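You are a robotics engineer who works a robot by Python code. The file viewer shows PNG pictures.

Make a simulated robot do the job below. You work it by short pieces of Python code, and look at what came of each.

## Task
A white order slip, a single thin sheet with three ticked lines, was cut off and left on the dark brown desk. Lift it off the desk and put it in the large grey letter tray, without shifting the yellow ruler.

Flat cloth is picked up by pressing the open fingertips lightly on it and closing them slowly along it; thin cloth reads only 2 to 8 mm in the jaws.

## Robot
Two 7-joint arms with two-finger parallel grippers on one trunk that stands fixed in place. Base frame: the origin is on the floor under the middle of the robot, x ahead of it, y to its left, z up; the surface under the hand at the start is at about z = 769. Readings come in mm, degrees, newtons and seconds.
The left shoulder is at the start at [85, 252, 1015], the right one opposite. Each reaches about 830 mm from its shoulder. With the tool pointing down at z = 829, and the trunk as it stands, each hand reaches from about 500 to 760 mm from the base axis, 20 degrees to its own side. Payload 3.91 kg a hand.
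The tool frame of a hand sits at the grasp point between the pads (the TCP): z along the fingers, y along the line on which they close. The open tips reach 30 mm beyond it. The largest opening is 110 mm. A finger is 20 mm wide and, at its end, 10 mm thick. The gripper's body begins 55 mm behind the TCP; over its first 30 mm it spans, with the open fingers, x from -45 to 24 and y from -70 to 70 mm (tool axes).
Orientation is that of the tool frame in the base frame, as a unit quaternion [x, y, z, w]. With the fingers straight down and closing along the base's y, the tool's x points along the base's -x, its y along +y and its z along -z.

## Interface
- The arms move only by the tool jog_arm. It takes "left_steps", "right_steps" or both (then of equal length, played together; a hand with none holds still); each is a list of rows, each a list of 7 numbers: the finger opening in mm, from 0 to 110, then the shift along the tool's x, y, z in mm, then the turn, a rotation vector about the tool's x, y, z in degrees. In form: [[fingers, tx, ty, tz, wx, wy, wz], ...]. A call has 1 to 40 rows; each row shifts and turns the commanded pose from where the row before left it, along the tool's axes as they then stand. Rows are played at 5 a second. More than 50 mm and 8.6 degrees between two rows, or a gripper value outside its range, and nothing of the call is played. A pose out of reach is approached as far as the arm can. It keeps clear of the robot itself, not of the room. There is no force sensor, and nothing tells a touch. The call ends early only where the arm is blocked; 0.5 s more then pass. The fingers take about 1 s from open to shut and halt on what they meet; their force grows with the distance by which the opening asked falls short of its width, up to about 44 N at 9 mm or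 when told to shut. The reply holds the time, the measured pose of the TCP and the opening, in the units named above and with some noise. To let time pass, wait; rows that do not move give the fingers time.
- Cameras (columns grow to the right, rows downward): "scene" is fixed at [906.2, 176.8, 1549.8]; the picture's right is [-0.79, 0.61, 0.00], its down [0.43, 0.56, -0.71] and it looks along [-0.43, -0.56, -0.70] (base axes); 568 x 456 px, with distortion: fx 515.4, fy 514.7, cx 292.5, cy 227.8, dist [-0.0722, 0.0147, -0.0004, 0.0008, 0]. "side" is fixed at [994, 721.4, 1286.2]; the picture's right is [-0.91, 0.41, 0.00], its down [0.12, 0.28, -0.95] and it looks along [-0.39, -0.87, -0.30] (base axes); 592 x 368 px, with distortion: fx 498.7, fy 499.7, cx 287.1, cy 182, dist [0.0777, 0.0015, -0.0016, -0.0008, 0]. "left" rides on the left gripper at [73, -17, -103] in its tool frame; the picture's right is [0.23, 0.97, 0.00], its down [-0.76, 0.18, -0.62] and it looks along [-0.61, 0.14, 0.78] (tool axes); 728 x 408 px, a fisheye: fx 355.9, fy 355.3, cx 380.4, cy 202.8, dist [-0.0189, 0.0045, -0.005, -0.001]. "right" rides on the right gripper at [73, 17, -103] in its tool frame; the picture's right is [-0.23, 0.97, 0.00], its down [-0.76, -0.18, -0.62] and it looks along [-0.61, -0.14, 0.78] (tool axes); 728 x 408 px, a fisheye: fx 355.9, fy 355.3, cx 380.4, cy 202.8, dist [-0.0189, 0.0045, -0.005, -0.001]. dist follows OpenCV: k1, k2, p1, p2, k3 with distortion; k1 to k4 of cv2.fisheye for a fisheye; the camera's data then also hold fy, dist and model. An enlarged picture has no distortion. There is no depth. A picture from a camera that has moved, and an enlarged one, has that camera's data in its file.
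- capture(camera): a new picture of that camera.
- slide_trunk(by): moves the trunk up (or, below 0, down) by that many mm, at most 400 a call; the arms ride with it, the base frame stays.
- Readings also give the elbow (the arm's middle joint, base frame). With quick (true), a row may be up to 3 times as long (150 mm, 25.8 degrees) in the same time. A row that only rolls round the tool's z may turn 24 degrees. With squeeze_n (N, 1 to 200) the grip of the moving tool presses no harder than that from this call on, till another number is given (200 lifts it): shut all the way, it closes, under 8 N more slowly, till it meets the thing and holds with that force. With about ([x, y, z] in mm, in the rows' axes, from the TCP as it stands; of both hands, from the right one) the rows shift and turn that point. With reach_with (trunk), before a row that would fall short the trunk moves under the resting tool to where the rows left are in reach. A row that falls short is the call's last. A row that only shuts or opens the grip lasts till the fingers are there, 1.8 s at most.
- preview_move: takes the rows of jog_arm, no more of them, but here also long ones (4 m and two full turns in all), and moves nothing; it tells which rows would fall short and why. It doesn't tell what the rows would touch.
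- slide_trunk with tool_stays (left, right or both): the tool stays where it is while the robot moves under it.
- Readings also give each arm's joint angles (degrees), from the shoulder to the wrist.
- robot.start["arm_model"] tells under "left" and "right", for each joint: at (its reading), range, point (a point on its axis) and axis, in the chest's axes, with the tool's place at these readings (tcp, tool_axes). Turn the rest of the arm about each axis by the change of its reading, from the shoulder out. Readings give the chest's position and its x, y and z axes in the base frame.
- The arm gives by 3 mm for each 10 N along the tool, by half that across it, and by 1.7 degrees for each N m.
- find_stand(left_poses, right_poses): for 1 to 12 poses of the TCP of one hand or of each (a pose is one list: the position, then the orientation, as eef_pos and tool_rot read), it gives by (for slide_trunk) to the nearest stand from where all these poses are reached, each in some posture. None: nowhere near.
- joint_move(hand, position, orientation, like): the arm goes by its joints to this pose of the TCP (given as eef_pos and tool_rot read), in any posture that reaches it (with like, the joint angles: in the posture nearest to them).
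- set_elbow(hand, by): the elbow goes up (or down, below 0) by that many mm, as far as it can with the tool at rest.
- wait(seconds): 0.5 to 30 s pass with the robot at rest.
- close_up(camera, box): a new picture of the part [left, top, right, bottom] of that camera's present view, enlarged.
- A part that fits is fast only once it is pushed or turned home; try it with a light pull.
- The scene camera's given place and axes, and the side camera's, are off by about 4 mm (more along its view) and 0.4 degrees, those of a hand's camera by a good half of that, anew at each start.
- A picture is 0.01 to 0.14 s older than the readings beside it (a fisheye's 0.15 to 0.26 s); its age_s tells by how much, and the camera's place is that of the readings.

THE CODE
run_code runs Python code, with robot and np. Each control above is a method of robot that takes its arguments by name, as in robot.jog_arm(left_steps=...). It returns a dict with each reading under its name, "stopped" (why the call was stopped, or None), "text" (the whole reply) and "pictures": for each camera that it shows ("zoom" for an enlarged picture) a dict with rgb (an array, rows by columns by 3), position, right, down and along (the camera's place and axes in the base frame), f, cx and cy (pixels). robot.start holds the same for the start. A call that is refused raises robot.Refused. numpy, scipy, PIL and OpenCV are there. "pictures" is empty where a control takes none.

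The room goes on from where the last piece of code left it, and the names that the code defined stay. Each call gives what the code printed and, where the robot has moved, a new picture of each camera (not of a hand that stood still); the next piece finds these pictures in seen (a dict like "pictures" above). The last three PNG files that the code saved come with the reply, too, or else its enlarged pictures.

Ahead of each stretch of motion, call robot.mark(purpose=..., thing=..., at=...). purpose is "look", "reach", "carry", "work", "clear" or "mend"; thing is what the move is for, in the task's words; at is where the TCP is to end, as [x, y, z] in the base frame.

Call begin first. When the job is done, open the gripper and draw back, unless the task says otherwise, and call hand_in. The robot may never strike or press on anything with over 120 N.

Request:
begin()

```text
The code runs in /workdir/runs/start0.
clock: 0.0
left_eef_pos: [451.7, -64.6, 1056.3]
left_tool_rot: [0.0, 1.0, 0.0, 0.001]
left_gripper_width: 110.1
left_joint angles: [139.5, -2.7, -66.2, 77.5, -79.6, 115.2, -94.4]
left_elbow: [401.3, 209.5, 1106.4]
right_eef_pos: [300.0, -364.6, 1112.2]
right_tool_rot: [0.0, 1.0, 0.001, 0.0]
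right_gripper_width: 109.8
right_joint angles: [39.7, 113.1, 40.5, 119.4, -44.1, 112.5, -133.2]
right_elbow: [95.6, -551.6, 1164.5]
trunk travel left (down, up): [-275.0, 239.0]
chest position: [69.3, -0.1, 1026.5]
chest axes: [[0.82, 0.0002, -0.5723], [-0.0002, 1.0, 0.0], [0.5723, 0.0001, 0.82]]
at 0 s; pictures: scene, right, left, side
```

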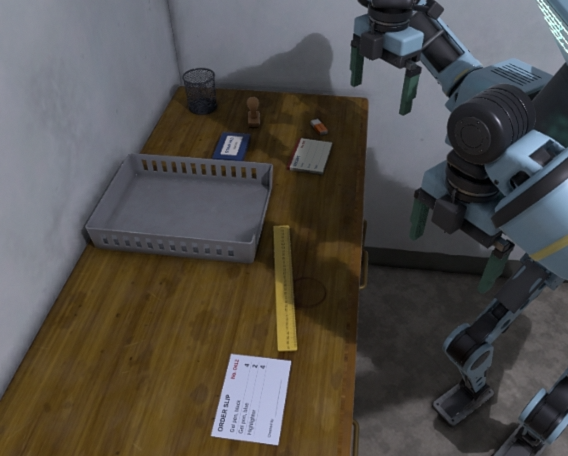

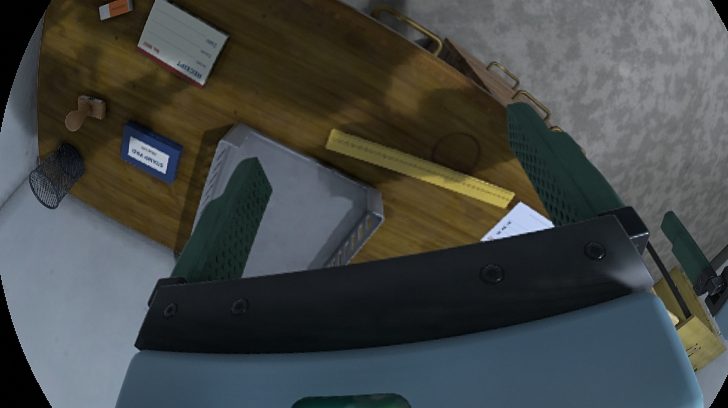

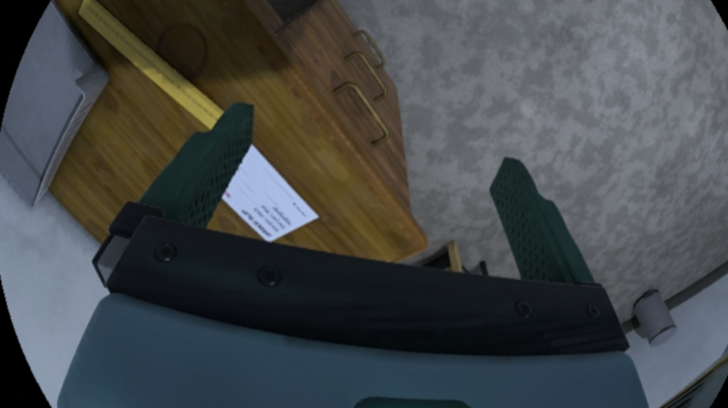

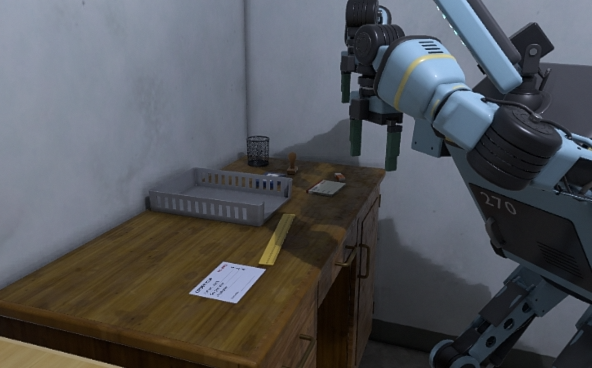

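```python
import json
print(robot.start.keys())
for k,v in robot.start.items():
    if k not in('pictures',): print(k, v)
for c,p in robot.start['pictures'].items():
    print(c,{k:(v if k!='rgb' else v.shape) for k,v in p.items()})
from PIL import Image
r=robot.close_up(camera='scene',box=[180,320,380,456]); zs=r['pictures']; print(zs.keys())
z1=zs['zoom']; Image.fromarray(z1['rgb']).save('z1.png'); print({k:(v if k!='rgb' else v.shape) for k,v in z1.items()})
r=robot.close_up(camera='side',box=[170,230,350,350]); z2=r['pictures']['zoom']; Image.fromarray(z2['rgb']).save('z2.png');print({k:(v if k!='rgb' else v.shape) for k,v in z2.items()})
```

```text
dict_keys(['stopped', 'text', 'clock', 'left_eef_pos', 'left_tool_rot', 'left_gripper_width', 'left_joint angles', 'left_elbow', 'right_eef_pos', 'right_tool_rot', 'right_gripper_width', 'right_joint angles', 'right_elbow', 'trunk travel left (down, up)', 'chest position', 'chest axes', 'pictures', 'arm_model'])
stopped None
text clock: 0.0
left_eef_pos: [451.7, -64.6, 1056.3]
left_tool_rot: [0.0, 1.0, 0.0, 0.001]
left_gripper_width: 110.1
left_joint angles: [139.5, -2.7, -66.2, 77.5, -79.6, 115.2, -94.4]
left_elbow: [401.3, 209.5, 1106.4]
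right_eef_pos: [300.0, -364.6, 1112.2]
right_tool_rot: [0.0, 1.0, 0.001, 0.0]
right_gripper_width: 109.8
right_joint angles: [39.7, 113.1, 40.5, 119.4, -44.1, 112.5, -133.2]
right_elbow: [95.6, -551.6, 1164.5]
trunk travel left (down, up): [-275.0, 239.0]
chest position: [69.3, -0.1, 1026.5]
chest axes: [[0.82, 0.0002, -0.5723], [-0.0002, 1.0, 0.0], [0.5723, 0.0001, 0.82]]
clock 0.0
left_eef_pos [451.7, -64.6, 1056.3]
left_tool_rot [0.0, 1.0, 0.0, 0.001]
left_gripper_width 110.1
left_joint angles [139.5, -2.7, -66.2, 77.5, -79.6, 115.2, -94.4]
left_elbow [401.3, 209.5, 1106.4]
right_eef_pos [300.0, -364.6, 1112.2]
right_tool_rot [0.0, 1.0, 0.001, 0.0]
right_gripper_width 109.8
right_joint angles [39.7, 113.1, 40.5, 119.4, -44.1, 112.5, -133.2]
right_elbow [95.6, -551.6, 1164.5]
trunk travel left (down, up) [-275.0, 239.0]
chest position [69.3, -0.1, 1026.5]
chest axes [[0.82, 0.0002, -0.5723], [-0.0002, 1.0, 0.0], [0.5723, 0.0001, 0.82]]
arm_model {'left': {'at': [139.52, -2.71, -66.2, 77.48, -79.65, 115.16, -94.38], 'range': [[-66.0, 170.0], [-23.0, 147.0], [-147.0, 147.0], [2.0, 144.0], [-164.0, 164.0], [-115.0, 115.0], [-172.0, 172.0]], 'point': [[20.0, 182.0, 0.0], [20.0, 252.0, 0.0], [84.7, 247.3, 75.9], [225.8, 208.9, 259.7], [228.6, 124.7, 318.7], [189.6, -63.8, 399.8], [221.2, -63.8, 354.7]], 'axis': [[0.0, -1.0, 0.0], [-0.7606, 0.0, 0.6492], [-0.6484, 0.0473, -0.7598], [0.6836, -0.4031, -0.6085], [0.1865, 0.9024, -0.3884], [0.817, 0.0771, 0.5714], [-0.5731, 0.0, 0.8195]], 'slides': [False, False, False, False, False, False, False], 'tcp': [298.5, -63.8, 244.1], 'tool_axes': [[-0.8195, -0.0007, -0.5731], [-0.0006, 1.0, -0.0004], [0.5731, 0.0, -0.8195]]}, 'right': {'at': [39.65, 113.06, 40.54, 119.36, -44.11, 112.51, -133.23], 'range': [[-66.0, 170.0], [-23.0, 147.0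], [-147.0, 147.0], [2.0, 144.0], [-164.0, 164.0], [-115.0, 115.0], [-172.0, 172.0]], 'point': [[20.0, -182.0, 0.0], [20.0, -252.0, 0.0], [-5.0, -343.9, 30.1], [-57.1, -550.6, 128.7], [-31.2, -504.7, 217.0], [31.5, -364.1, 358.2], [63.0, -364.1, 313.1]], 'axis': [[0.0, -1.0, 0.0], [-0.7699, 0.0, -0.6382], [-0.25, -0.9201, 0.3016], [-0.9466, 0.2977, 0.1235], [0.2998, 0.673, 0.6761], [-0.5974, 0.6851, -0.4169], [0.5723, 0.0, -0.82]], 'slides': [False, False, False, False, False, False, False], 'tcp': [140.2, -364.1, 202.4], 'tool_axes': [[-0.82, 0.0002, -0.5723], [0.0001, 1.0, 0.0001], [0.5723, 0.0, -0.82]]}}
scene {'position': array([ 906.2,  176.8, 1549.8]), 'right': array([-0.7906,  0.6123,  0.    ]), 'down': array([ 0.431 ,  0.5565, -0.7103]), 'along': array([-0.4349, -0.5616, -0.7039]), 'f': 515.4, 'cx': 292.5, 'cy': 227.8, 'fy': 514.7, 'dist': array([-0.0722,  0.0147, -0.0004,  0.0008,  0.    ]), 'model': 'radial', 'age_s': 0.031, 'rgb': (456, 568, 3)}
right {'position': array([ 226.2, -346.8, 1216. ]), 'right': array([ 2.272e-01,  9.739e-01, -5.000e-04]), 'down': array([ 0.7609, -0.1772,  0.6242]), 'along': array([ 0.6078, -0.1422, -0.7813]), 'f': 355.9, 'cx': 380.4, 'cy': 202.8, 'fy': 355.3, 'dist': array([-0.0189,  0.0045, -0.005 , -0.001 ]), 'model': 'fisheye', 'age_s': 0.235, 'rgb': (408, 728, 3)}
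left {'position': array([ 380. ,  -81.9, 1160.1]), 'right': array([-2.267e-01,  9.739e-01,  8.000e-04]), 'down': array([0.761 , 0.1766, 0.6243]), 'along': array([ 0.6079,  0.1422, -0.7812]), 'f': 355.9, 'cx': 380.4, 'cy': 202.8, 'fy': 355.3, 'dist': array([-0.0189,  0.0045, -0.005 , -0.001 ]), 'model': 'fisheye', 'age_s': 0.215, 'rgb': (408, 728, 3)}
side {'position': array([ 994. ,  721.4, 1286.2]), 'right': array([-0.9115,  0.4113,  0.    ]), 'down': array([ 0.1245,  0.276 , -0.9531]), 'along': array([-0.392 , -0.8687, -0.3028]), 'f': 498.7, 'cx': 287.1, 'cy': 182.0, 'fy': 499.7, 'dist': array([ 0.0777,  0.0015, -0.0016, -0.0008,  0.    ]), 'model': 'radial', 'age_s': 0.036, 'rgb': (368, 592, 3)}
dict_keys(['zoom'])
{'position': array([ 906.2,  176.8, 1549.8]), 'right': array([-0.7906,  0.6123,  0.    ]), 'down': array([ 0.431 ,  0.5565, -0.7103]), 'along': array([-0.4349, -0.5616, -0.7039]), 'f': 1438.3, 'cx': 320.0, 'cy': -225.9, 'age_s': 0.031, 'rgb': (453, 568, 3)}
{'position': array([ 994. ,  721.4, 1286.2]), 'right': array([-0.9115,  0.4113,  0.    ]), 'down': array([ 0.1245,  0.276 , -0.9531]), 'along': array([-0.392 , -0.8687, -0.3028]), 'f': 1566.7, 'cx': 380.3, 'cy': -149.9, 'age_s': 0.036, 'rgb': (373, 592, 3)}
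at 0 s; pictures: z1.png, z2.png
```

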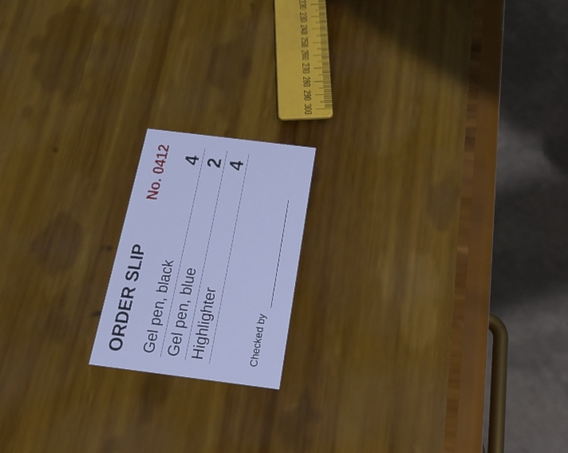

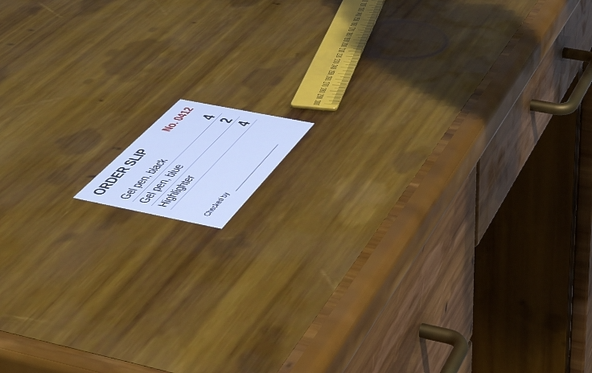

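```python
import cv2
from scipy.spatial.transform import Rotation as R
def ray(p,u,v):
    fy=p.get('fy',p['f'])
    K=np.array([[p['f'],0,p['cx']],[0,fy,p['cy']],[0,0,1.]])
    pt=np.array([[[u,v]]],float)
    if p.get('model')=='fisheye': x,y=cv2.fisheye.undistortPoints(pt,K,np.array(p['dist'],float))[0,0]
    elif p.get('model')=='radial': x,y=cv2.undistortPoints(pt,K,np.array(p['dist'],float))[0,0]
    else: x,y=(u-p['cx'])/p['f'],(v-p['cy'])/fy
    d=x*np.array(p['right'])+y*np.array(p['down'])+np.array(p['along'])
    return np.array(p['position'],float),d/np.linalg.norm(d)
def onz(p,u,v,z=769):
    o,d=ray(p,u,v); return o+d*(z-o[2])/d[2]
def tri(*obs):
    A=np.zeros((3,3));b=np.zeros(3);rs=[]
    for p,u,v in obs:
        o,d=ray(p,u,v);M=np.eye(3)-np.outer(d,d);A+=M;b+=M@o;rs.append((o,M))
    X=np.linalg.solve(A,b); return X,[np.linalg.norm(M@(X-o)) for o,M in rs]
def proj(p,X):
    X=np.array(X,float)-p['position']; c=np.array([X@p['right'],X@p['down'],X@p['along']])
    fy=p.get('fy',p['f']);K=np.array([[p['f'],0,p['cx']],[0,fy,p['cy']],[0,0,1.]])
    if p.get('model')=='fisheye': return cv2.fisheye.projectPoints(c.reshape(1,1,3),np.zeros(3),np.zeros(3),K,np.array(p['dist'],float))[0].ravel()
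    if p.get('model')=='radial': return cv2.projectPoints(c.reshape(1,3),np.zeros(3),np.zeros(3),K,np.array(p['dist'],float))[0].ravel()
    return np.array([p['f']*c[0]/c[2]+p['cx'],fy*c[1]/c[2]+p['cy']])
np.set_printoptions(precision=1,suppress=True)
a=[(147.5,128.5),(316,148),(279,389.5),(89,364.5)]
b=[(181,99),(314.5,123),(221.5,229),(73,198.5)]
for p,q in zip(a,b):
    print(tri((z1,*p),(z2,*q)), onz(z1,*p), onz(z2,*q))
S=robot.start['pictures']
print('ruler',onz(z1,279,119),onz(z1,333,118),onz(S['scene'],274,226),onz(S['scene'],290,226))
print('edge',[onz(z1,*p) for p in [(505,0),(497,180),(483,450)]],[onz(S['scene'],*p) for p in [(368,98),(364,230)]])
def zoom(cam,box,name):
    z=robot.close_up(camera=cam,box=box)['pictures']['zoom']; Image.fromarray(z['rgb']).save(name); return z
z3=zoom('scene',[70,130,300,280],'z3.png')
z4=zoom('side',[130,140,320,250],'z4.png')
z5=zoom('side',[170,260,400,368],'z5.png')
```

```text
(array([ 703.8, -261.1,  777.5]), [np.float64(3.07845800613053), np.float64(3.0784580061307967)]) [ 698.4 -265.5  769. ] [ 702.2 -277.4  769. ]
(array([ 630.8, -187.2,  778.1]), [np.float64(3.0245930665542087), np.float64(3.024593066554385)]) [ 624.4 -191.1  769. ] [ 627.7 -203.   769. ]
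(array([733.7, -85.3, 776.3]), [np.float64(2.4891282717638945), np.float64(2.489128271763845)]) [729.6 -87.3 769. ] [732.6 -96.8 769. ]
(array([ 807.1, -159.2,  775.6]), [np.float64(2.8360709609713406), np.float64(2.8360709609712536)]) [ 803.4 -161.7  769. ] [ 807.6 -170.8  769. ]
ruler [ 630.2 -221.2  769. ] [ 603.3 -201.2  769. ] [ 452. -475.  769.] [ 424.7 -453.8  769. ]
edge [array([ 457.2, -201.8,  769. ]), array([ 551.7, -107.4,  769. ]), array([663.9,   3.2, 769. ])] [array([ -78.6, -736.3,  769. ]), array([ 306.6, -346.9,  769. ])]
at 0 s; pictures: z3.png, z4.png, z5.png
```

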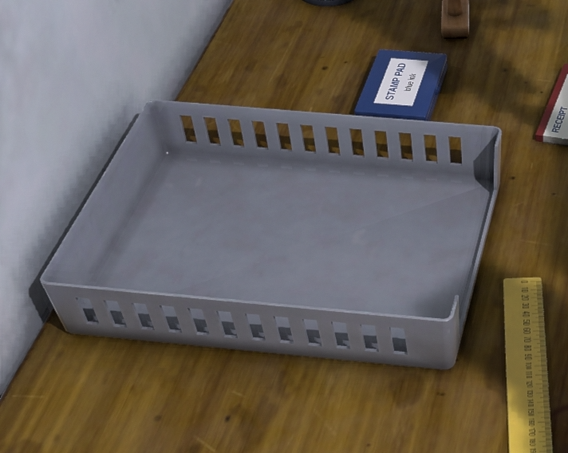

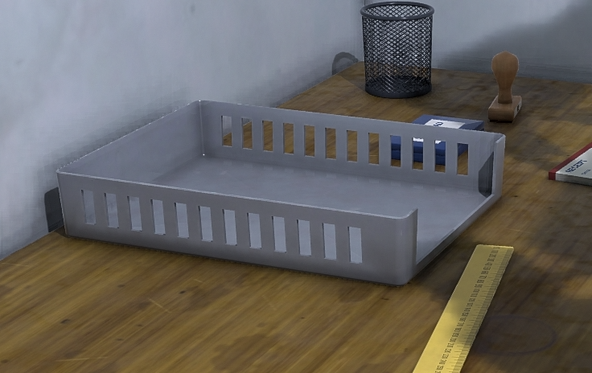

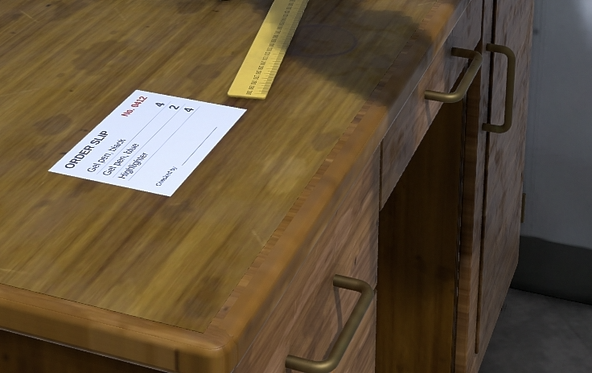

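```python
z6=zoom('side',[180,250,278,311],'z6.png')
z7=zoom('scene',[200,345,310,450],'z7.png')
z8=zoom('left',[170,100,370,260],'z8.png')
print('tray top corners')
for p,q in [((42,281),(58,171)),((152,101),(199,100)),((500,128),(503,134)),((457,312),(414,212))]:
    print(tri((z3,*p),(z4,*q)))
print('inner floor corner',tri((z3,167,152),(z4,204,155)))
print('bottom',onz(z3,454,369),onz(z3,70,333),onz(z4,408,285),onz(z4,66,236))
```

```text
tray top corners
(array([ 795.5, -639. ,  843.2]), [np.float64(4.956115760268703), np.float64(4.956115760268366)])
(array([ 624.7, -802.4,  847.1]), [np.float64(6.550796142786922), np.float64(6.550796142786656)])
(array([ 391.4, -569.2,  847.5]), [np.float64(5.288547547626665), np.float64(5.288547547626822)])
(array([ 551.2, -403.3,  846.4]), [np.float64(2.5427587743198643), np.float64(2.5427587743198496)])
inner floor corner (array([ 624.2, -798.7,  788.9]), [np.float64(5.972305399371494), np.float64(5.972305399371338)])
bottom [ 548.5 -414.5  769. ] [ 783.9 -648.3  769. ] [ 548.5 -433.4  769. ] [ 793.8 -672.2  769. ]
at 0 s; pictures: z6.png, z7.png, z8.png
```

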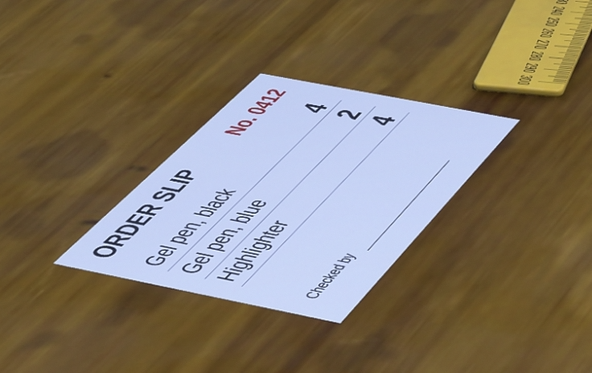

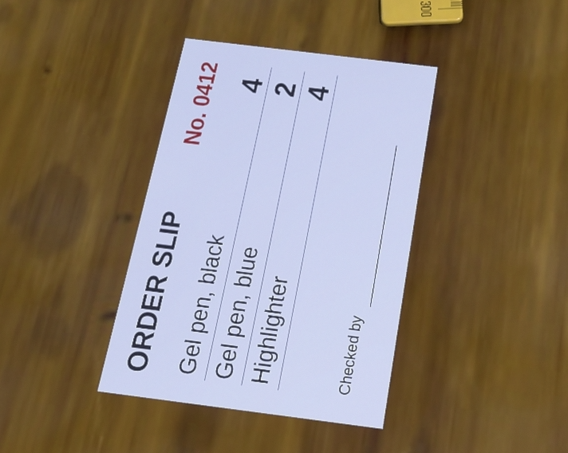

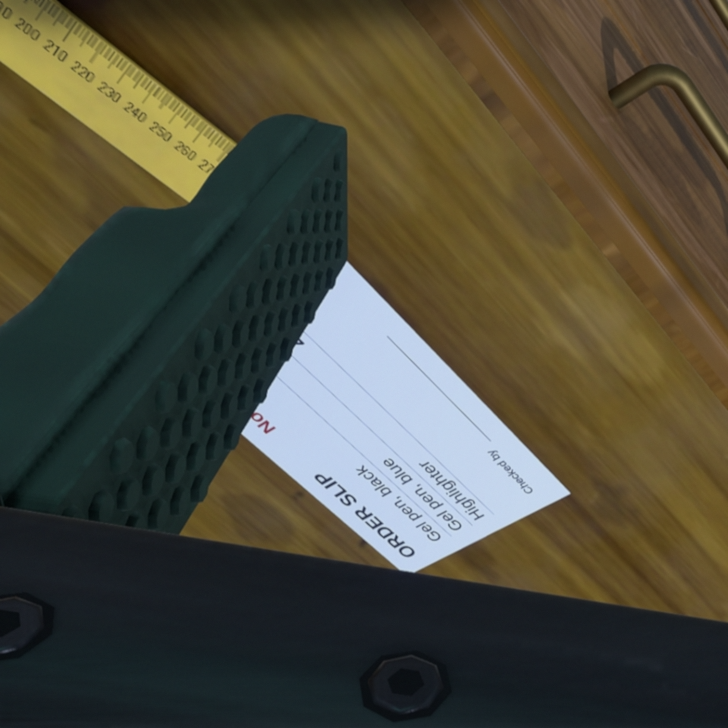

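```python
print('C corner', onz(z8,570.5,493), onz(z7,383.5,429), onz(z6,341,323), tri((z8,570.5,493),(z7,383.5,429)),tri((z8,570.5,493),(z7,383.5,429),(z6,341,323)))
print('D corner', onz(z8,412,574), onz(z7,97.5,391.5), onz(z6,53,263))
print('A,B',onz(z7,185.5,38),onz(z7,437.5,67))
print('Checked line',tri((z8,388,336),(z7,396.5,146)),tri((z8,490.5,440),(z7,370.5,307)))
print('edge left cam',[onz(z8,*p) for p in [(402,0),(560,210),(728,407)]])
z9=zoom('right',[440,150,600,270],'z9.png')
z10=zoom('right',[170,100,420,290],'z10.png')
```

```text
C corner [731.  -92.7 769. ] [729.3 -87.1 769. ] [732.1 -97.3 769. ] (array([729.8, -90.1, 768.8]), [np.float64(2.8281174927138184), np.float64(2.8281174927137513)]) (array([731.1, -90.7, 770.5]), [np.float64(2.244987337211531), np.float64(4.247225023569954), np.float64(3.4779075635266756)])
D corner [ 803.7 -164.7  769. ] [ 803.5 -161.7  769. ] [ 807.3 -172.3  769. ]
A,B [ 698.4 -265.5  769. ] [ 624.5 -191.2  769. ]
Checked line (array([ 659. , -176.4,  768.9]), [np.float64(2.8370586862419676), np.float64(2.8370586862418214)]) (array([ 706.3, -129.7,  768.4]), [np.float64(2.8423259491912085), np.float64(2.8423259491911175)])
edge left cam [array([ 518.1, -177. ,  769. ]), array([ 585. , -114.5,  769. ]), array([664.1, -30.1, 769. ])]
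at 0 s; pictures: z9.png, z10.png
```

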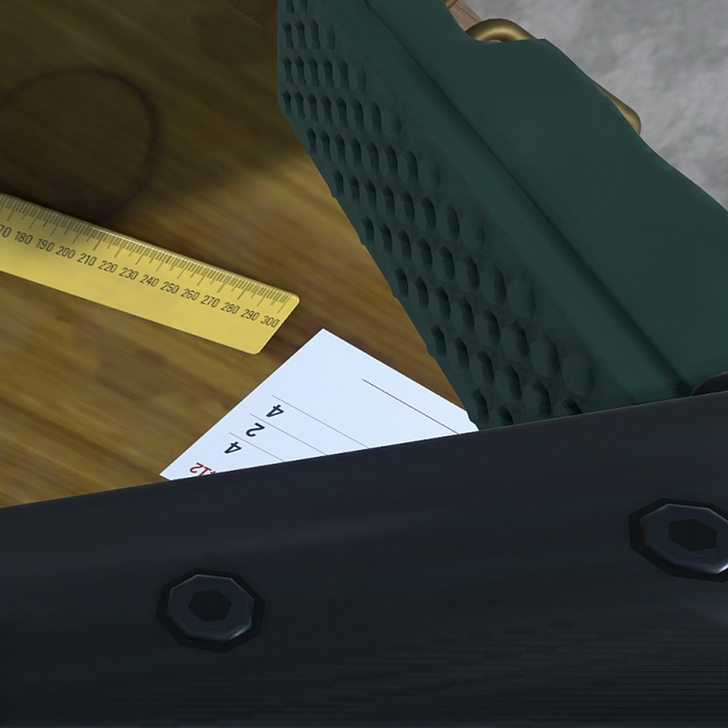

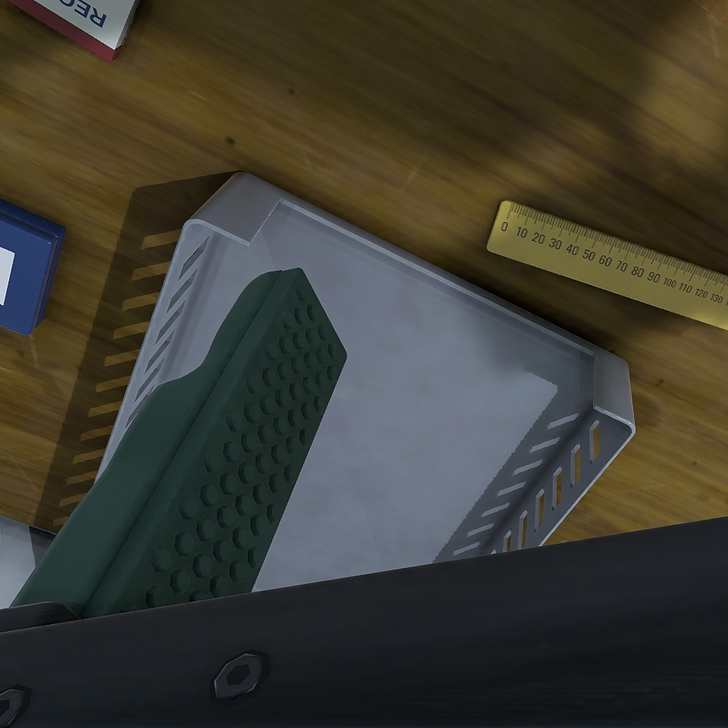

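```python
from scipy.spatial.transform import Slerp
cmd={'right':(np.array(robot.start['right_eef_pos'],float),R.from_quat(robot.start['right_tool_rot'])),
     'left':(np.array(robot.start['left_eef_pos'],float),R.from_quat(robot.start['left_tool_rot']))}
def rows_from(p,r,poses):
    rows=[]
    for (q,s,g) in poses:
        t=r.inv().apply(np.array(q)-p); w=(r.inv()*s).as_rotvec(degrees=True)
        rows.append([float(g),*map(float,t),*map(float,w)]); p,r=np.array(q,float),s
    return rows
def bez(P,t):
    P=[np.array(x,float) for x in P]
    while len(P)>1: P=[a*(1-t)+b*t for a,b in zip(P[:-1],P[1:])]
    return P[0]
def path(P,r0,r1,g0,g1,n,ease=True):
    sl=Slerp([0,1],R.concatenate([r0,r1])); out=[]
    for i in range(1,n+1):
        t=i/n; s=0.5*t+0.5*(3*t*t-2*t**3) if ease else t
        out.append((bez(P,s),sl(min(1,s)),g0+(g1-g0)*s))
    return out
R0=R.from_quat([0,1,0,0])
def Rdown(yaw,tilt=0): return R.from_euler('z',yaw,degrees=True)*R0*R.from_euler('y',tilt,degrees=True)
e=np.array([np.cos(np.radians(44.6)),np.sin(np.radians(44.6)),0]); n=np.array([-e[1],e[0],0])
C=np.array([714.2,-178.4,769])
Rg=Rdown(-45.4); print(Rg.as_matrix().round(2).tolist())
p0,r0=cmd['right']
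ps=path([p0,[520,-340,1000],[700,-200,900],C+[0,0,60]],r0,Rg,110,80,16)
ps+= [(C+[0,0,28],Rg,80)]
print(robot.preview_move(right_steps=rows_from(p0,r0,ps))['text'])
T=np.array([585,-610,769.])
for d in (0,40,70,90):
    print(d,robot.find_stand(right_poses=[[*(C+[0,0,28]),*Rg.as_quat()],[*(C+[0,0,140]),*Rg.as_quat()],[*(T+n*d+[0,0,140]),*Rg.as_quat()],[*(T+n*d+[0,0,35]),*Rg.as_quat()]])['text'])
```

```text
[[-0.7, 0.71, 0.0], [0.71, 0.7, 0.0], [0.0, 0.0, -1.0]]
right hand would fall short: row 10, 11, 12, 13, 14, 15 (row 10: joint 2 at its end (1 is at the shoulder); short by 20.0 mm and 2.0 degrees; another posture of the arm reaches the last pose; with reach_with the robot looks for a place from which the rows are in reach)
0 by: None
40 by: None
70 by: None
90 by: None
at 0 s; pictures: scene, side
```

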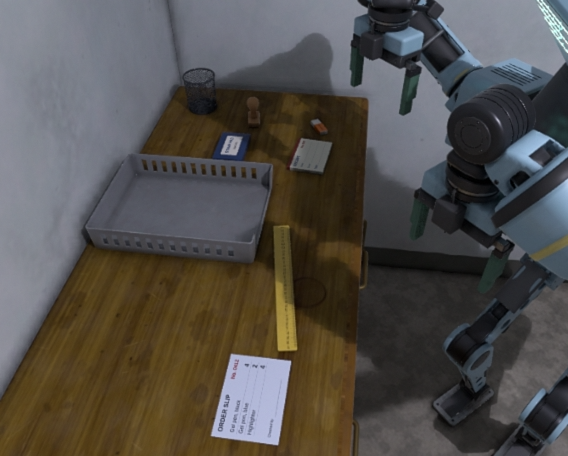

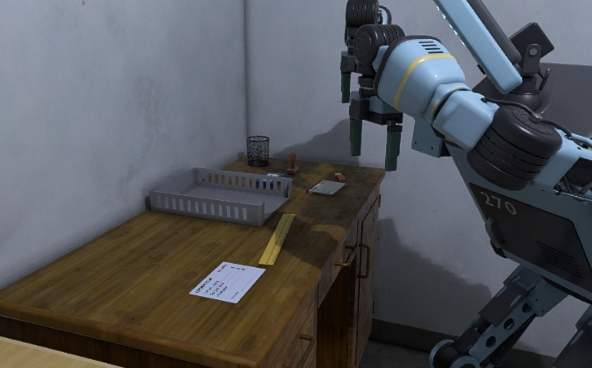

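```python
from scipy.optimize import least_squares
AM=robot.start['arm_model']
chest=(np.array(robot.start['chest position']),np.array(robot.start['chest axes']).T)
def fk(h,q,ch=None,full=False):
    ch=ch or chest
    m=AM[h]; Rr=np.eye(3); t=np.zeros(3); pts=[]
    for i in range(7):
        a=np.array(m['axis'][i]);a/=np.linalg.norm(a); P=np.array(m['point'][i])
        pts.append(ch[0]+ch[1]@(Rr@P+t))
        Ri=R.from_rotvec(a*np.radians(q[i]-m['at'][i])).as_matrix()
        t=t+Rr@(P-Ri@P); Rr=Rr@Ri
    p=ch[0]+ch[1]@(Rr@np.array(m['tcp'])+t); M=ch[1]@Rr@np.array(m['tool_axes']).T
    return (p,R.from_matrix(M),pts) if full else (p,R.from_matrix(M))
print(fk('right',AM['right']['at'])[0],fk('right',AM['right']['at'])[1].as_quat()); print(fk('left',AM['left']['at'],full=True))
def ik(h,p,r,q0,w=0.02,ch=None):
    rg=np.array(AM[h]['range']); q0=np.clip(np.array(q0,float),rg[:,0]+1.1,rg[:,1]-1.1)
    def f(q):
        a,b=fk(h,q,ch); return np.r_[a-p,(b*r.inv()).as_rotvec(degrees=True)*3,(q-q0)*w]
    s=least_squares(f,q0,bounds=(rg[:,0]+1,rg[:,1]-1)); return s.x,np.linalg.norm(s.fun[:6])
q=AM['right']['at']
for (p,r,g) in ps:
    q,er=ik('right',p,r,q); print(p,q,round(er,1),fk('right',q,full=True)[2][3])
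for nm,p in [('slip',C+[0,0,28]),('above',C+[0,0,140]),('t70 up',T+n*70+[0,0,140]),('t70',T+n*70+[0,0,35]),('t40',T+n*40+[0,0,35])]:
    print(nm,[robot.find_stand(right_poses=[[*p,*Rdown(-45.4,t).as_quat()]])['text'] for t in (0,-10,-20,-30)])
print(Rdown(-45.4,-20).as_matrix().round(2).tolist())
```

```text
[ 300.2 -364.2 1112.2] [-0.  1.  0.  0.]
(array([ 453.8,  -63.8, 1055.8]), Rotation.from_matrix(array([[-1., -0.,  0.],
                            [-0.,  1.,  0.],
                            [-0.,  0., -1.]])), [array([  85.7,  181.9, 1015.1]), array([  85.6,  251.9, 1015.1]), array([ 182.1,  247.2, 1040.3]), array([ 403. ,  208.9, 1110.2]), array([ 439.1,  124.7, 1157. ]), array([ 453.6,  -63.8, 1245.8]), array([ 453.7,  -63.8, 1190.8])])
[ 324.2 -361.4 1099.8] [  35.8  114.8   39.5  118.4  -46.7  108.6 -133.6] 0.0 [ 106.5 -546.4 1172.1]
[ 354.5 -356.1 1084.2] [  30.5  117.6   38.7  116.7  -49.2  103.4 -133.7] 0.0 [ 122.2 -538.4 1183.6]
[ 389.6 -348.1 1065.9] [  24.2  121.5   38.2  114.   -51.2   97.5 -133.3] 0.0 [ 144.2 -526.3 1196.9]
[ 428.1 -337.3 1045.5] [  17.1  126.2   38.2  110.2  -52.4   91.4 -132.3] 0.0 [ 173.1 -509.6 1209.3]
[ 468.2 -323.6 1023.6] [   9.6  131.6   38.7  105.2  -52.8   85.9 -130.9] 0.0 [ 207.2 -488.7 1217.4]
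[ 508.6 -307.4 1000.9] [   2.3  137.2   39.4   99.1  -52.4   81.3 -129.3] 0.0 [ 244.  -464.2 1219.1]
[ 547.8 -289.3  977.9] [  -4.8  143.    40.3   92.   -51.6   77.9 -127.5] 0.0 [ 280.5 -437.1 1213.8]
[ 584.3 -270.4  955.1] [ -14.4  146.    47.    84.2  -54.9   78.8 -123.5] 0.0 [ 317.5 -420.  1187.6]
[ 617.1 -251.5  933.1] [ -30.3  146.    67.2   75.8  -68.2   87.2 -116.6] 0.0 [ 355.2 -415.2 1126.6]
[ 645.2 -233.6  912.3] [ -46.1  146.    90.    72.8  -84.6   93.9 -111.1] 12.4 [ 374.9 -413.3 1060.8]
[ 668.3 -217.6  893.1] [ -48.4  146.    90.    73.2  -86.4   87.9 -107.6] 29.6 [ 376.5 -413.3 1049.4]
[ 686.1 -204.3  875.7] [ -50.4  146.    90.    73.6  -88.    83.  -104.1] 43.6 [ 377.5 -413.3 1039.2]
[ 698.9 -193.8  860.5] [ -52.1  146.    90.    73.9  -89.4   79.1 -100.9] 54.1 [ 378.1 -413.3 1030.3]
[ 707.2 -186.2  847.5] [-53.5 146.   90.   74.2 -90.5  76.3 -98.1] 61.4 [ 378.4 -413.3 1023. ]
[ 712.  -181.3  837. ] [-54.7 146.   90.   74.4 -91.3  74.4 -95.7] 65.9 [ 378.5 -413.3 1017.3]
[ 714.2 -178.4  829. ] [-55.5 146.   90.   74.5 -91.9  73.3 -93.8] 68.3 [ 378.5 -413.3 1013. ]
[ 714.2 -178.4  797. ] [-58.6 146.   90.   74.4 -94.   70.8 -93.8] 68.9 [ 377.9 -413.3  997. ]
slip ['by: -200.0', 'by: -200.0', 'by: -200.0', 'by: -200.0']
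above ['by: None', 'by: None', 'by: 0.0', 'by: 0.0']
t70 up ['by: 0.0', 'by: 0.0', 'by: 0.0', 'by: 0.0']
t70 ['by: -100.0', 'by: 0.0', 'by: 0.0', 'by: 0.0']
t40 ['by: -100.0', 'by: -100.0', 'by: 0.0', 'by: 0.0']
[[-0.66, 0.71, 0.24], [0.67, 0.7, -0.24], [-0.34, 0.0, -0.94]]
at 0 s; pictures: scene, side
```

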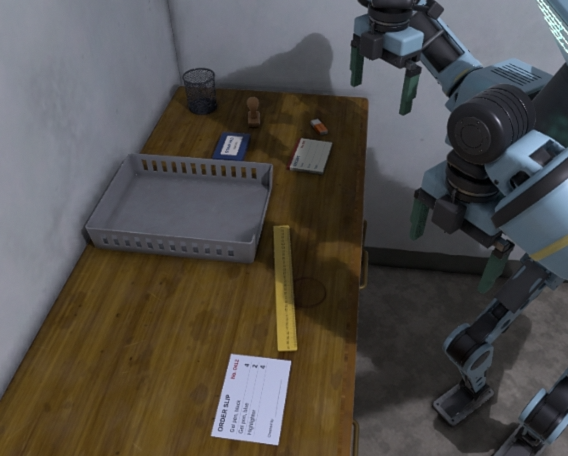

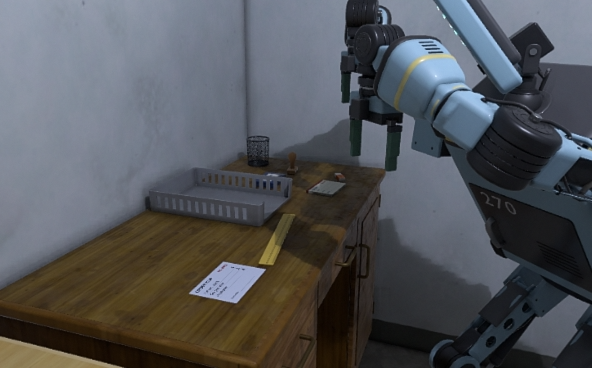

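```python
rng=np.random.default_rng(0)
def sols(h,p,r,N=40):
    rg=np.array(AM[h]['range']); out=[]
    for _ in range(N):
        q,er=ik(h,p,r,rng.uniform(rg[:,0],rg[:,1]),w=0.002)
        if er<0.5: out.append(q)
    return out
for t in (0,-15):
    print('tilt',t)
    ss=sols('right',C+[0,0,28],Rdown(-45.4,t),30)
    for q in sorted(ss,key=lambda q:q[2]): print(q,fk('right',q,full=True)[2][3])
print(robot.find_stand.__doc__)
```

```text
tilt 0
[ 132.4    3.9 -133.5   30.4  131.8  -76.7   63.8] [ 419.1 -253.2 1038.1]
[ 127.1    7.2 -109.    30.4  -72.6   82.5 -112.8] [ 419.6 -265.4 1018. ]
[ 125.4    7.6 -102.    30.4  -79.5   84.4 -112.3] [ 419.6 -267.2 1011.5]
[121.8   7.9 -87.7  30.4  86.8 -88.3  67.9] [ 419.1 -268.2  997.9]
[ 119.3    7.6  -77.9   30.4 -102.6   90.9 -112.5] [ 418.5 -267.1  988.7]
[ 116.     6.5  -64.1   30.4 -116.    94.5 -113.7] [ 417.5 -262.8  976.1]
[ 110.8    2.3  -37.9   30.4   37.7 -100.    61.7] [ 414.7 -246.8  956.7]
[ 110.1    1.4  -33.6   30.5 -146.7  100.8 -119.3] [ 414.2 -243.5  954.2]
[ 107.7   -5.5   -5.2   30.4    3.4 -103.2   53. ] [ 410.8 -217.2  945.8]
[123.2 -21.2  93.5  30.4 -92.8 -86.6  36.3] [ 406.6 -159.4 1003.9]
[ 134.3  -15.3  144.9   30.4 -141.4  -74.9   42.3] [ 410.9 -180.7 1044.2]
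[ 134.5  -15.1  146.    30.4   37.5   74.8 -137.5] [ 411.  -181.5 1044.8]
tilt -15
[ 141.8    3.1 -146.    50.4  -53.4   61.3 -101.4] [ 411.9 -253.2 1087.8]
[ 136.1    9.1 -127.    50.4  106.6  -69.2   83. ] [ 415.4 -280.8 1061.6]
[ 133.4   10.8 -119.4   50.4   99.4  -72.5   83.8] [ 416.1 -288.7 1049.2]
[ 133.    11.  -118.3   50.4  -81.6   73.   -96.1] [ 416.2 -289.7 1047.4]
[ 128.8   12.7 -107.6   50.4   88.6  -77.7   84.2] [ 416.5 -297.5 1028.5]
[ 127.9   13.  -105.4   50.4  -93.4   78.8  -95.8] [ 416.5 -298.7 1024.4]
[ 126.1   13.4 -101.    50.4  -97.2   80.7  -96. ] [ 416.4 -300.5 1016.4]
[ 126.    13.4 -100.7   50.4   82.5  -80.8   84. ] [ 416.4 -300.6 1015.8]
[123.6  13.7 -94.8  50.4  77.3 -83.3  83.5] [ 416.  -302.  1004.7]
[ 119.4   13.7  -84.7   50.4 -111.5   87.5  -97.8] [ 414.9 -302.   986. ]
[117.5  13.5 -80.3  50.4  64.6 -89.3  81.4] [ 414.2 -300.9  977.7]
[108.7  10.2 -57.7  50.4  43.8 -97.4  75.6] [ 409.1 -285.8  938. ]
[  98.1   -3.9  -16.8   50.4    0.7 -104.6   57.7] [ 394.6 -221.   891.3]
[  97.9   -4.5  -15.3   50.4   -1.  -104.6   56.9] [ 394.  -217.9  890.6]
[  97.2   -8.1   -7.2   50.4  -10.1 -104.2   52.9] [ 390.8 -201.2  888.5]
[  97.   -11.4    0.1   50.4  -18.2 -103.4   49.3] [ 388.1 -186.3  888.9]
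[  97.   -12.5    2.7   50.4  -21.  -103.    48.1] [ 387.2 -181.1  889.5]
[  97.1  -13.7    5.3   50.4  156.2  102.5 -133.1] [ 386.2 -175.8  890.3]
[  98.6  -20.    20.2   50.4  140.9   98.9 -139.1] [ 381.7 -147.8  900.1]
[ 99.5 -22.   25.3  50.4 -44.1 -97.3  39.1] [ 380.4 -139.2  905.1]
None
at 0 s; pictures: none, as the robot has not moved
```

```python
TILT=-12
Rg=Rdown(-45.4,TILT); zt=Rg.apply([0,0,1]); xt=Rg.apply([1,0,0])
tipC=C.copy()
Pg=tipC-30*zt; Pg[2]=769+30*-zt[2]+10*abs(xt[2]); print('grasp',Pg)
Ph=Pg-zt*85
qh,er=ik('right',Ph,Rg,[128,20,-100,50,-93,79,-96]); print(Ph,qh,er)
q0=np.array(AM['right']['at'])
LP=np.array([451.7,-125,1060])
for s in np.linspace(0,1,11):
    q=q0+(qh-q0)*s; p,r,pts=fk('right',q,full=True)
    print(round(s,1),p,r.apply([0,0,1]),'elbow',pts[3],'wrist',pts[5])
q=qh
for nm,p in [('g',Pg),('up',Pg+[0,0,130]+n*20),('mid',[620,-400,930]),('t up',T+n*45+[0,0,150]),('t',T+n*45+[0,0,36])]:
    q,er=ik('right',np.array(p,float),Rg,q); print(nm,p,q,round(er,1),fk('right',q,full=True)[2][3])
```

```text
grasp [ 709.8 -174.   800.4]
[ 697.4 -161.4  883.6] [134.3  14.  -99.2  53.6 -90.5  88.7 -95.5] 0.0013445127653282766
0.0 [ 300.2 -364.2 1112.2] [-0.  0. -1.] elbow [  96.2 -550.7 1164.7] wrist [ 300.2 -364.2 1302.2]
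0.1 [ 330.2 -411.2 1092. ] [ 0.1  0.2 -1. ] elbow [  90.  -573.1 1107.7] wrist [ 319.2 -454.1 1276.7]
0.2 [ 367.  -445.1 1054.3] [ 0.1  0.4 -0.9] elbow [ 102.4 -584.  1050. ] wrist [ 348.4 -523.3 1226.4]
0.3 [ 412.5 -455.4 1005.2] [ 0.1  0.5 -0.8] elbow [ 132.4 -582.6  998.4] wrist [ 392.8 -559.9 1162.6]
0.4 [ 464.2 -437.5  953.9] [ 0.1  0.6 -0.8] elbow [ 176.5 -568.8  959.1] wrist [ 451.  -558.3 1099.9]
0.5 [ 516.4 -393.7  908.7] [ 0.   0.7 -0.7] elbow [ 229.3 -543.4  936.3] wrist [ 515.2 -520.3 1050.4]
0.6 [ 562.5 -333.3  874.1] [-0.1  0.6 -0.8] elbow [ 284.3 -507.7  932.1] wrist [ 575.2 -453.7 1020.5]
0.7 [ 599.8 -269.4  851.4] [-0.1  0.5 -0.8] elbow [ 335.1 -463.7  946.2] wrist [ 622.2 -370.4 1010.7]
0.8 [ 631.  -215.2  841.5] [-0.1  0.4 -0.9] elbow [ 375.7 -413.5  976. ] wrist [ 652.5 -283.1 1017.6]
0.9 [ 662.2 -178.9  849.1] [-0.   0.1 -1. ] elbow [ 402.2 -359.4 1017. ] wrist [ 667.1 -202.2 1037.6]
1.0 [ 697.4 -161.4  883.6] [ 0.1 -0.1 -1. ] elbow [ 412.3 -303.6 1064. ] wrist [ 669.7 -133.3 1069.4]
g [ 709.8 -174.   800.4] [ 126.8   13.2 -101.5   49.5  -93.4   81.2  -97.3] 0.0 [ 416.5 -299.5 1020. ]
up [ 695.8 -159.7  930.4] [138.1  12.8 -97.9  51.2 -88.9  92.8 -97.3] 0.0 [ 409.1 -297.  1086.6]
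mid [620, -400, 930] [ 142.    50.8  -99.2   79.7  -91.7   92.5 -107. ] 0.0 [ 310.1 -491.4 1078.9]
t up [ 553.4 -578.   919. ] [ 143.7   70.1 -100.1   76.9  -95.    91.4 -128.8] 0.0 [ 221.  -555.  1055.4]
t [ 553.4 -578.   805. ] [ 132.5   71.4 -104.6   79.2  -96.    76.1 -125.6] 0.0 [ 219.  -558.4 1025.2]
at 0 s; pictures: none, as the robot has not moved
```

```python
def handpts(p,r,g=110):
    L=[[x,y,z] for x in(-10,10) for y in(-g/2-10,g/2+10) for z in(30,-10)]+[[x,y,-55] for x in(-45,24) for y in(-70,70)]+[[95,17,-100]]
    return p+r.apply(L)
LH=handpts(cmd['left'][0],cmd['left'][1])
for Ph in ([690,-165,940],[680,-175,970],[650,-220,980],[620,-260,990]):
  for like in ([134,20,-100,50,-93,85,-96],[145,15,-120,55,-75,85,-96]):
    qh,er=ik('right',np.array(Ph,float),Rg,like); lo=[];dl=[]
    for s in np.linspace(0,1,21):
        q=q0+(qh-q0)*s; p,r=fk('right',q); H=handpts(p,r); lo.append(H[H[:,2].argmin()]); dl.append(np.linalg.norm(H[:,None]-LH[None],axis=2).min())
    lo=np.array(lo); print(Ph,qh,round(er,1),'lowest',lo[lo[:,2].argmin()],'at .5',lo[10],'left',round(min(dl)))
```

```text
[690, -165, 940] [139.1  14.4 -97.6  53.7 -88.5  93.7 -96.6] 0.0 lowest [ 557.4 -306.7  838.5] at .5 [ 477.9 -418.6  871.5] left 134
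[690, -165, 940] [ 147.    12.1 -116.    53.7  -72.2   85.2  -98. ] 0.0 lowest [ 562.2 -238.1  831.7] at .5 [ 478.3 -373.4  866.2] left 120
[680, -175, 970] [142.   16.5 -96.8  56.1 -87.4  96.4 -96.5] 0.0 lowest [ 552.4 -315.8  861.3] at .5 [ 472.2 -423.2  886.3] left 117
[680, -175, 970] [ 150.2   14.2 -115.4   56.1  -71.4   87.6  -98.1] 0.0 lowest [ 544.2 -267.5  856. ] at .5 [ 473.8 -378.5  881.1] left 110
[650, -220, 980] [144.3  26.9 -96.8  69.4 -86.6  97.5 -93.6] 0.0 lowest [ 525.  -347.   885.3] at .5 [ 447.8 -436.   907.2] left 92
[650, -220, 980] [ 154.7   24.1 -116.2   69.4  -72.2   87.1  -95.6] 0.0 lowest [ 522.8 -295.8  880.4] at .5 [ 454.1 -390.8  901.2] left 83
[620, -260, 990] [146.6  35.5 -96.6  79.2 -86.   98.9 -92.5] 0.0 lowest [ 499.8 -374.4  903.4] at .5 [ 426.8 -447.8  923.1] left 78
[620, -260, 990] [ 158.7   32.4 -117.    79.2  -73.1   87.8  -94.6] 0.0 lowest [ 502.6 -323.   897.9] at .5 [ 436.4 -403.9  915.7] left 73
at 0 s; pictures: none, as the robot has not moved
```

```python
Ph=np.array([655,-215,980.])
qh,er=ik('right',Ph,Rg,[140,24,-104,65,-85,90,-95]); print(qh,er)
robot.mark(purpose='reach',thing='white order slip',at=[float(x) for x in Pg])
r=robot.joint_move(hand='right',position=Ph.tolist(),orientation=Rg.as_quat().tolist(),like=qh.tolist())
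print(r['text']); cmd['right']=(Ph,Rg)
```

```text
[ 146.7   25.1 -101.7   67.4  -83.    94.8  -94.4] 0.0007273152881820442
clock: 5.2
left_eef_pos: [451.9, -64.5, 1056.3]
left_tool_rot: [0.0, 1.0, 0.0, 0.0]
left_gripper_width: 110.1
left_joint angles: [139.5, -3.0, -65.5, 77.2, -80.0, 115.8, -94.3]
left_elbow: [402.3, 205.6, 1108.9]
right_eef_pos: [655.3, -213.6, 979.0]
right_tool_rot: [0.385, 0.917, -0.041, 0.094]
right_gripper_width: 109.8
right_joint angles: [146.3, 24.8, -100.2, 66.6, -83.8, 96.0, -94.7]
right_elbow: [382.4, -367.7, 1121.0]
trunk travel left (down, up): [-275.0, 239.0]
chest position: [69.6, -0.1, 1024.1]
chest axes: [[0.8185, 0.0, -0.5745], [0.0, 1.0, -0.0001], [0.5745, 0.0001, 0.8185]]
at 5 s; pictures: scene, right, side
```

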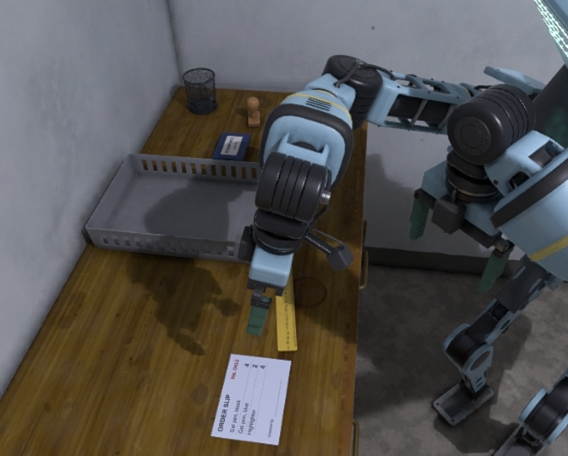

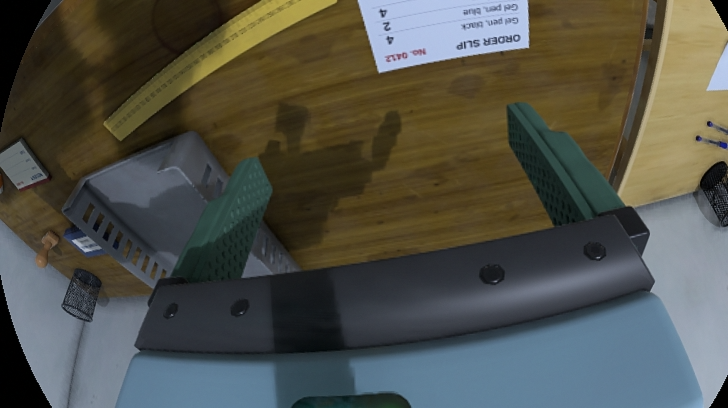

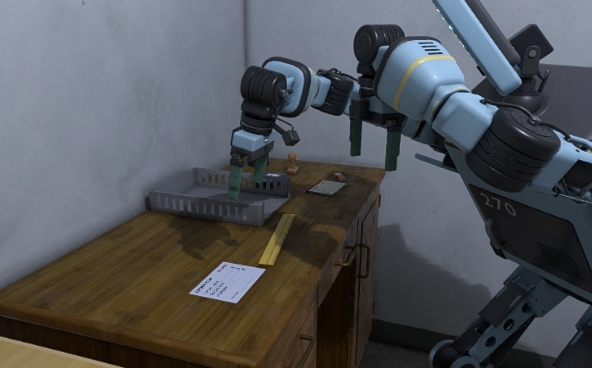

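```python
za=zoom('right',[330,0,560,100],'za.png')
pr=seen['right']; print(onz(pr,379,72.5),onz(pr,529,47.5))
def go(poses,h='right',**kw):
    p,r=cmd[h]; rows=rows_from(p,r,poses)
    out=robot.jog_arm(**{h+'_steps':rows},**kw)
    cmd[h]=(np.array(poses[-1][0],float),poses[-1][1])
    print('stopped',out['stopped'],'| t',out['clock'],'| pos',out[h+'_eef_pos'],'cmd',cmd[h][0],'| rot err',(cmd[h][1].inv()*R.from_quat(out[h+'_tool_rot'])).as_rotvec(degrees=True),'| grip',out[h+'_gripper_width'],'| q',out[h+'_joint angles'],'chest',out['chest position'])
    return out
def prev(poses,h='right'):
    p,r=cmd[h]; print(robot.preview_move(**{h+'_steps':rows_from(p,r,poses)})['text'])
Pa=Pg+[0,0,14]
ps=path([cmd['right'][0],[690,-185,930],Pg+[0,0,70],Pa],Rg,Rg,110,80,9)
prev(ps+[(Pg-[0,0,3],Rg,80)])
```

```text
[ 699.5 -270.2  769. ] [ 803.7 -166.   769. ]
every row is in reach
at 5 s; pictures: scene, side, za.png
```

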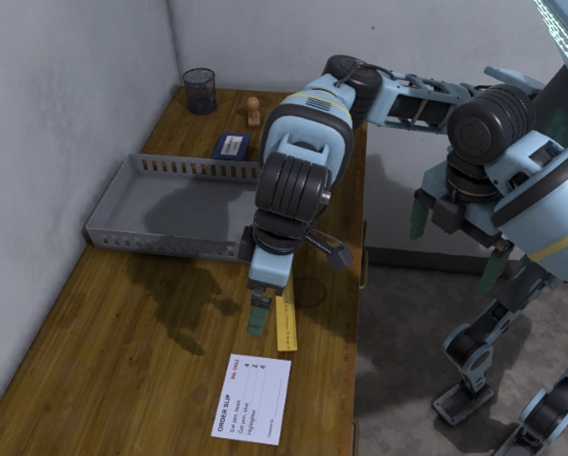

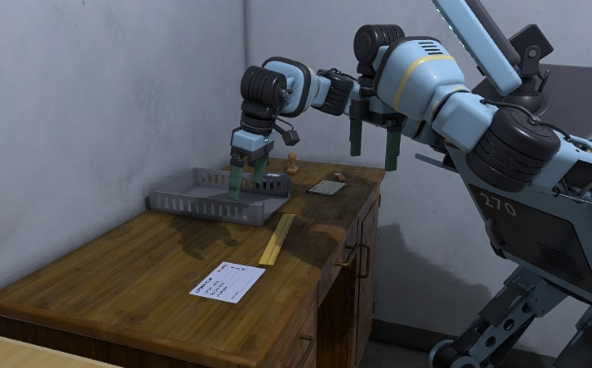

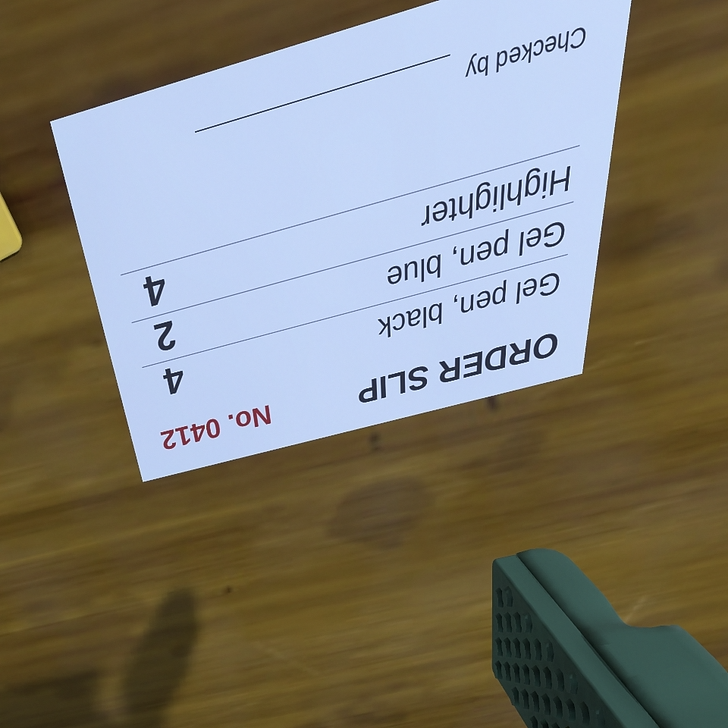

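```python
cs=[onz(za,143,481.5),onz(za,50.5,122),onz(za,582.5,374)]; print(cs,np.linalg.norm(cs[0]-cs[1]),np.linalg.norm(cs[0]-cs[2]),(cs[1]+cs[2])/2)
C=np.array([714.6,-180,769.])
Pg=C-30*zt; Pg[2]=769+30*-zt[2]+10*abs(xt[2])
Pa=Pg+[0,0,14]
robot.mark(purpose='reach',thing='white order slip',at=[float(x) for x in Pg])
o=go(path([cmd['right'][0],[690,-185,930],Pg+[0,0,70],Pa],Rg,Rg,110,80,9))
zb=zoom('right',[200,0,600,280],'zb.png')
zc=zoom('side',[170,215,300,315],'zc.png')
```

```text
[array([ 700. , -270.6,  769. ]), array([ 626. , -196.6,  769. ]), array([ 804.2, -166.2,  769. ])] 104.66267664149906 147.5084160142001 [ 715.1 -181.4  769. ]
stopped None | t 7.7 | pos [710.0, -175.1, 813.8] cmd [ 710.2 -175.6  814.4] | rot err [ 0.3 -0.1  0.3] | grip 79.9 | q [129.2, 13.1, -103.5, 49.6, -90.9, 81.6, -97.5] chest [69.4, -0.2, 1024.1]
at 8 s; pictures: scene, right, side, zb.png, zc.png
```

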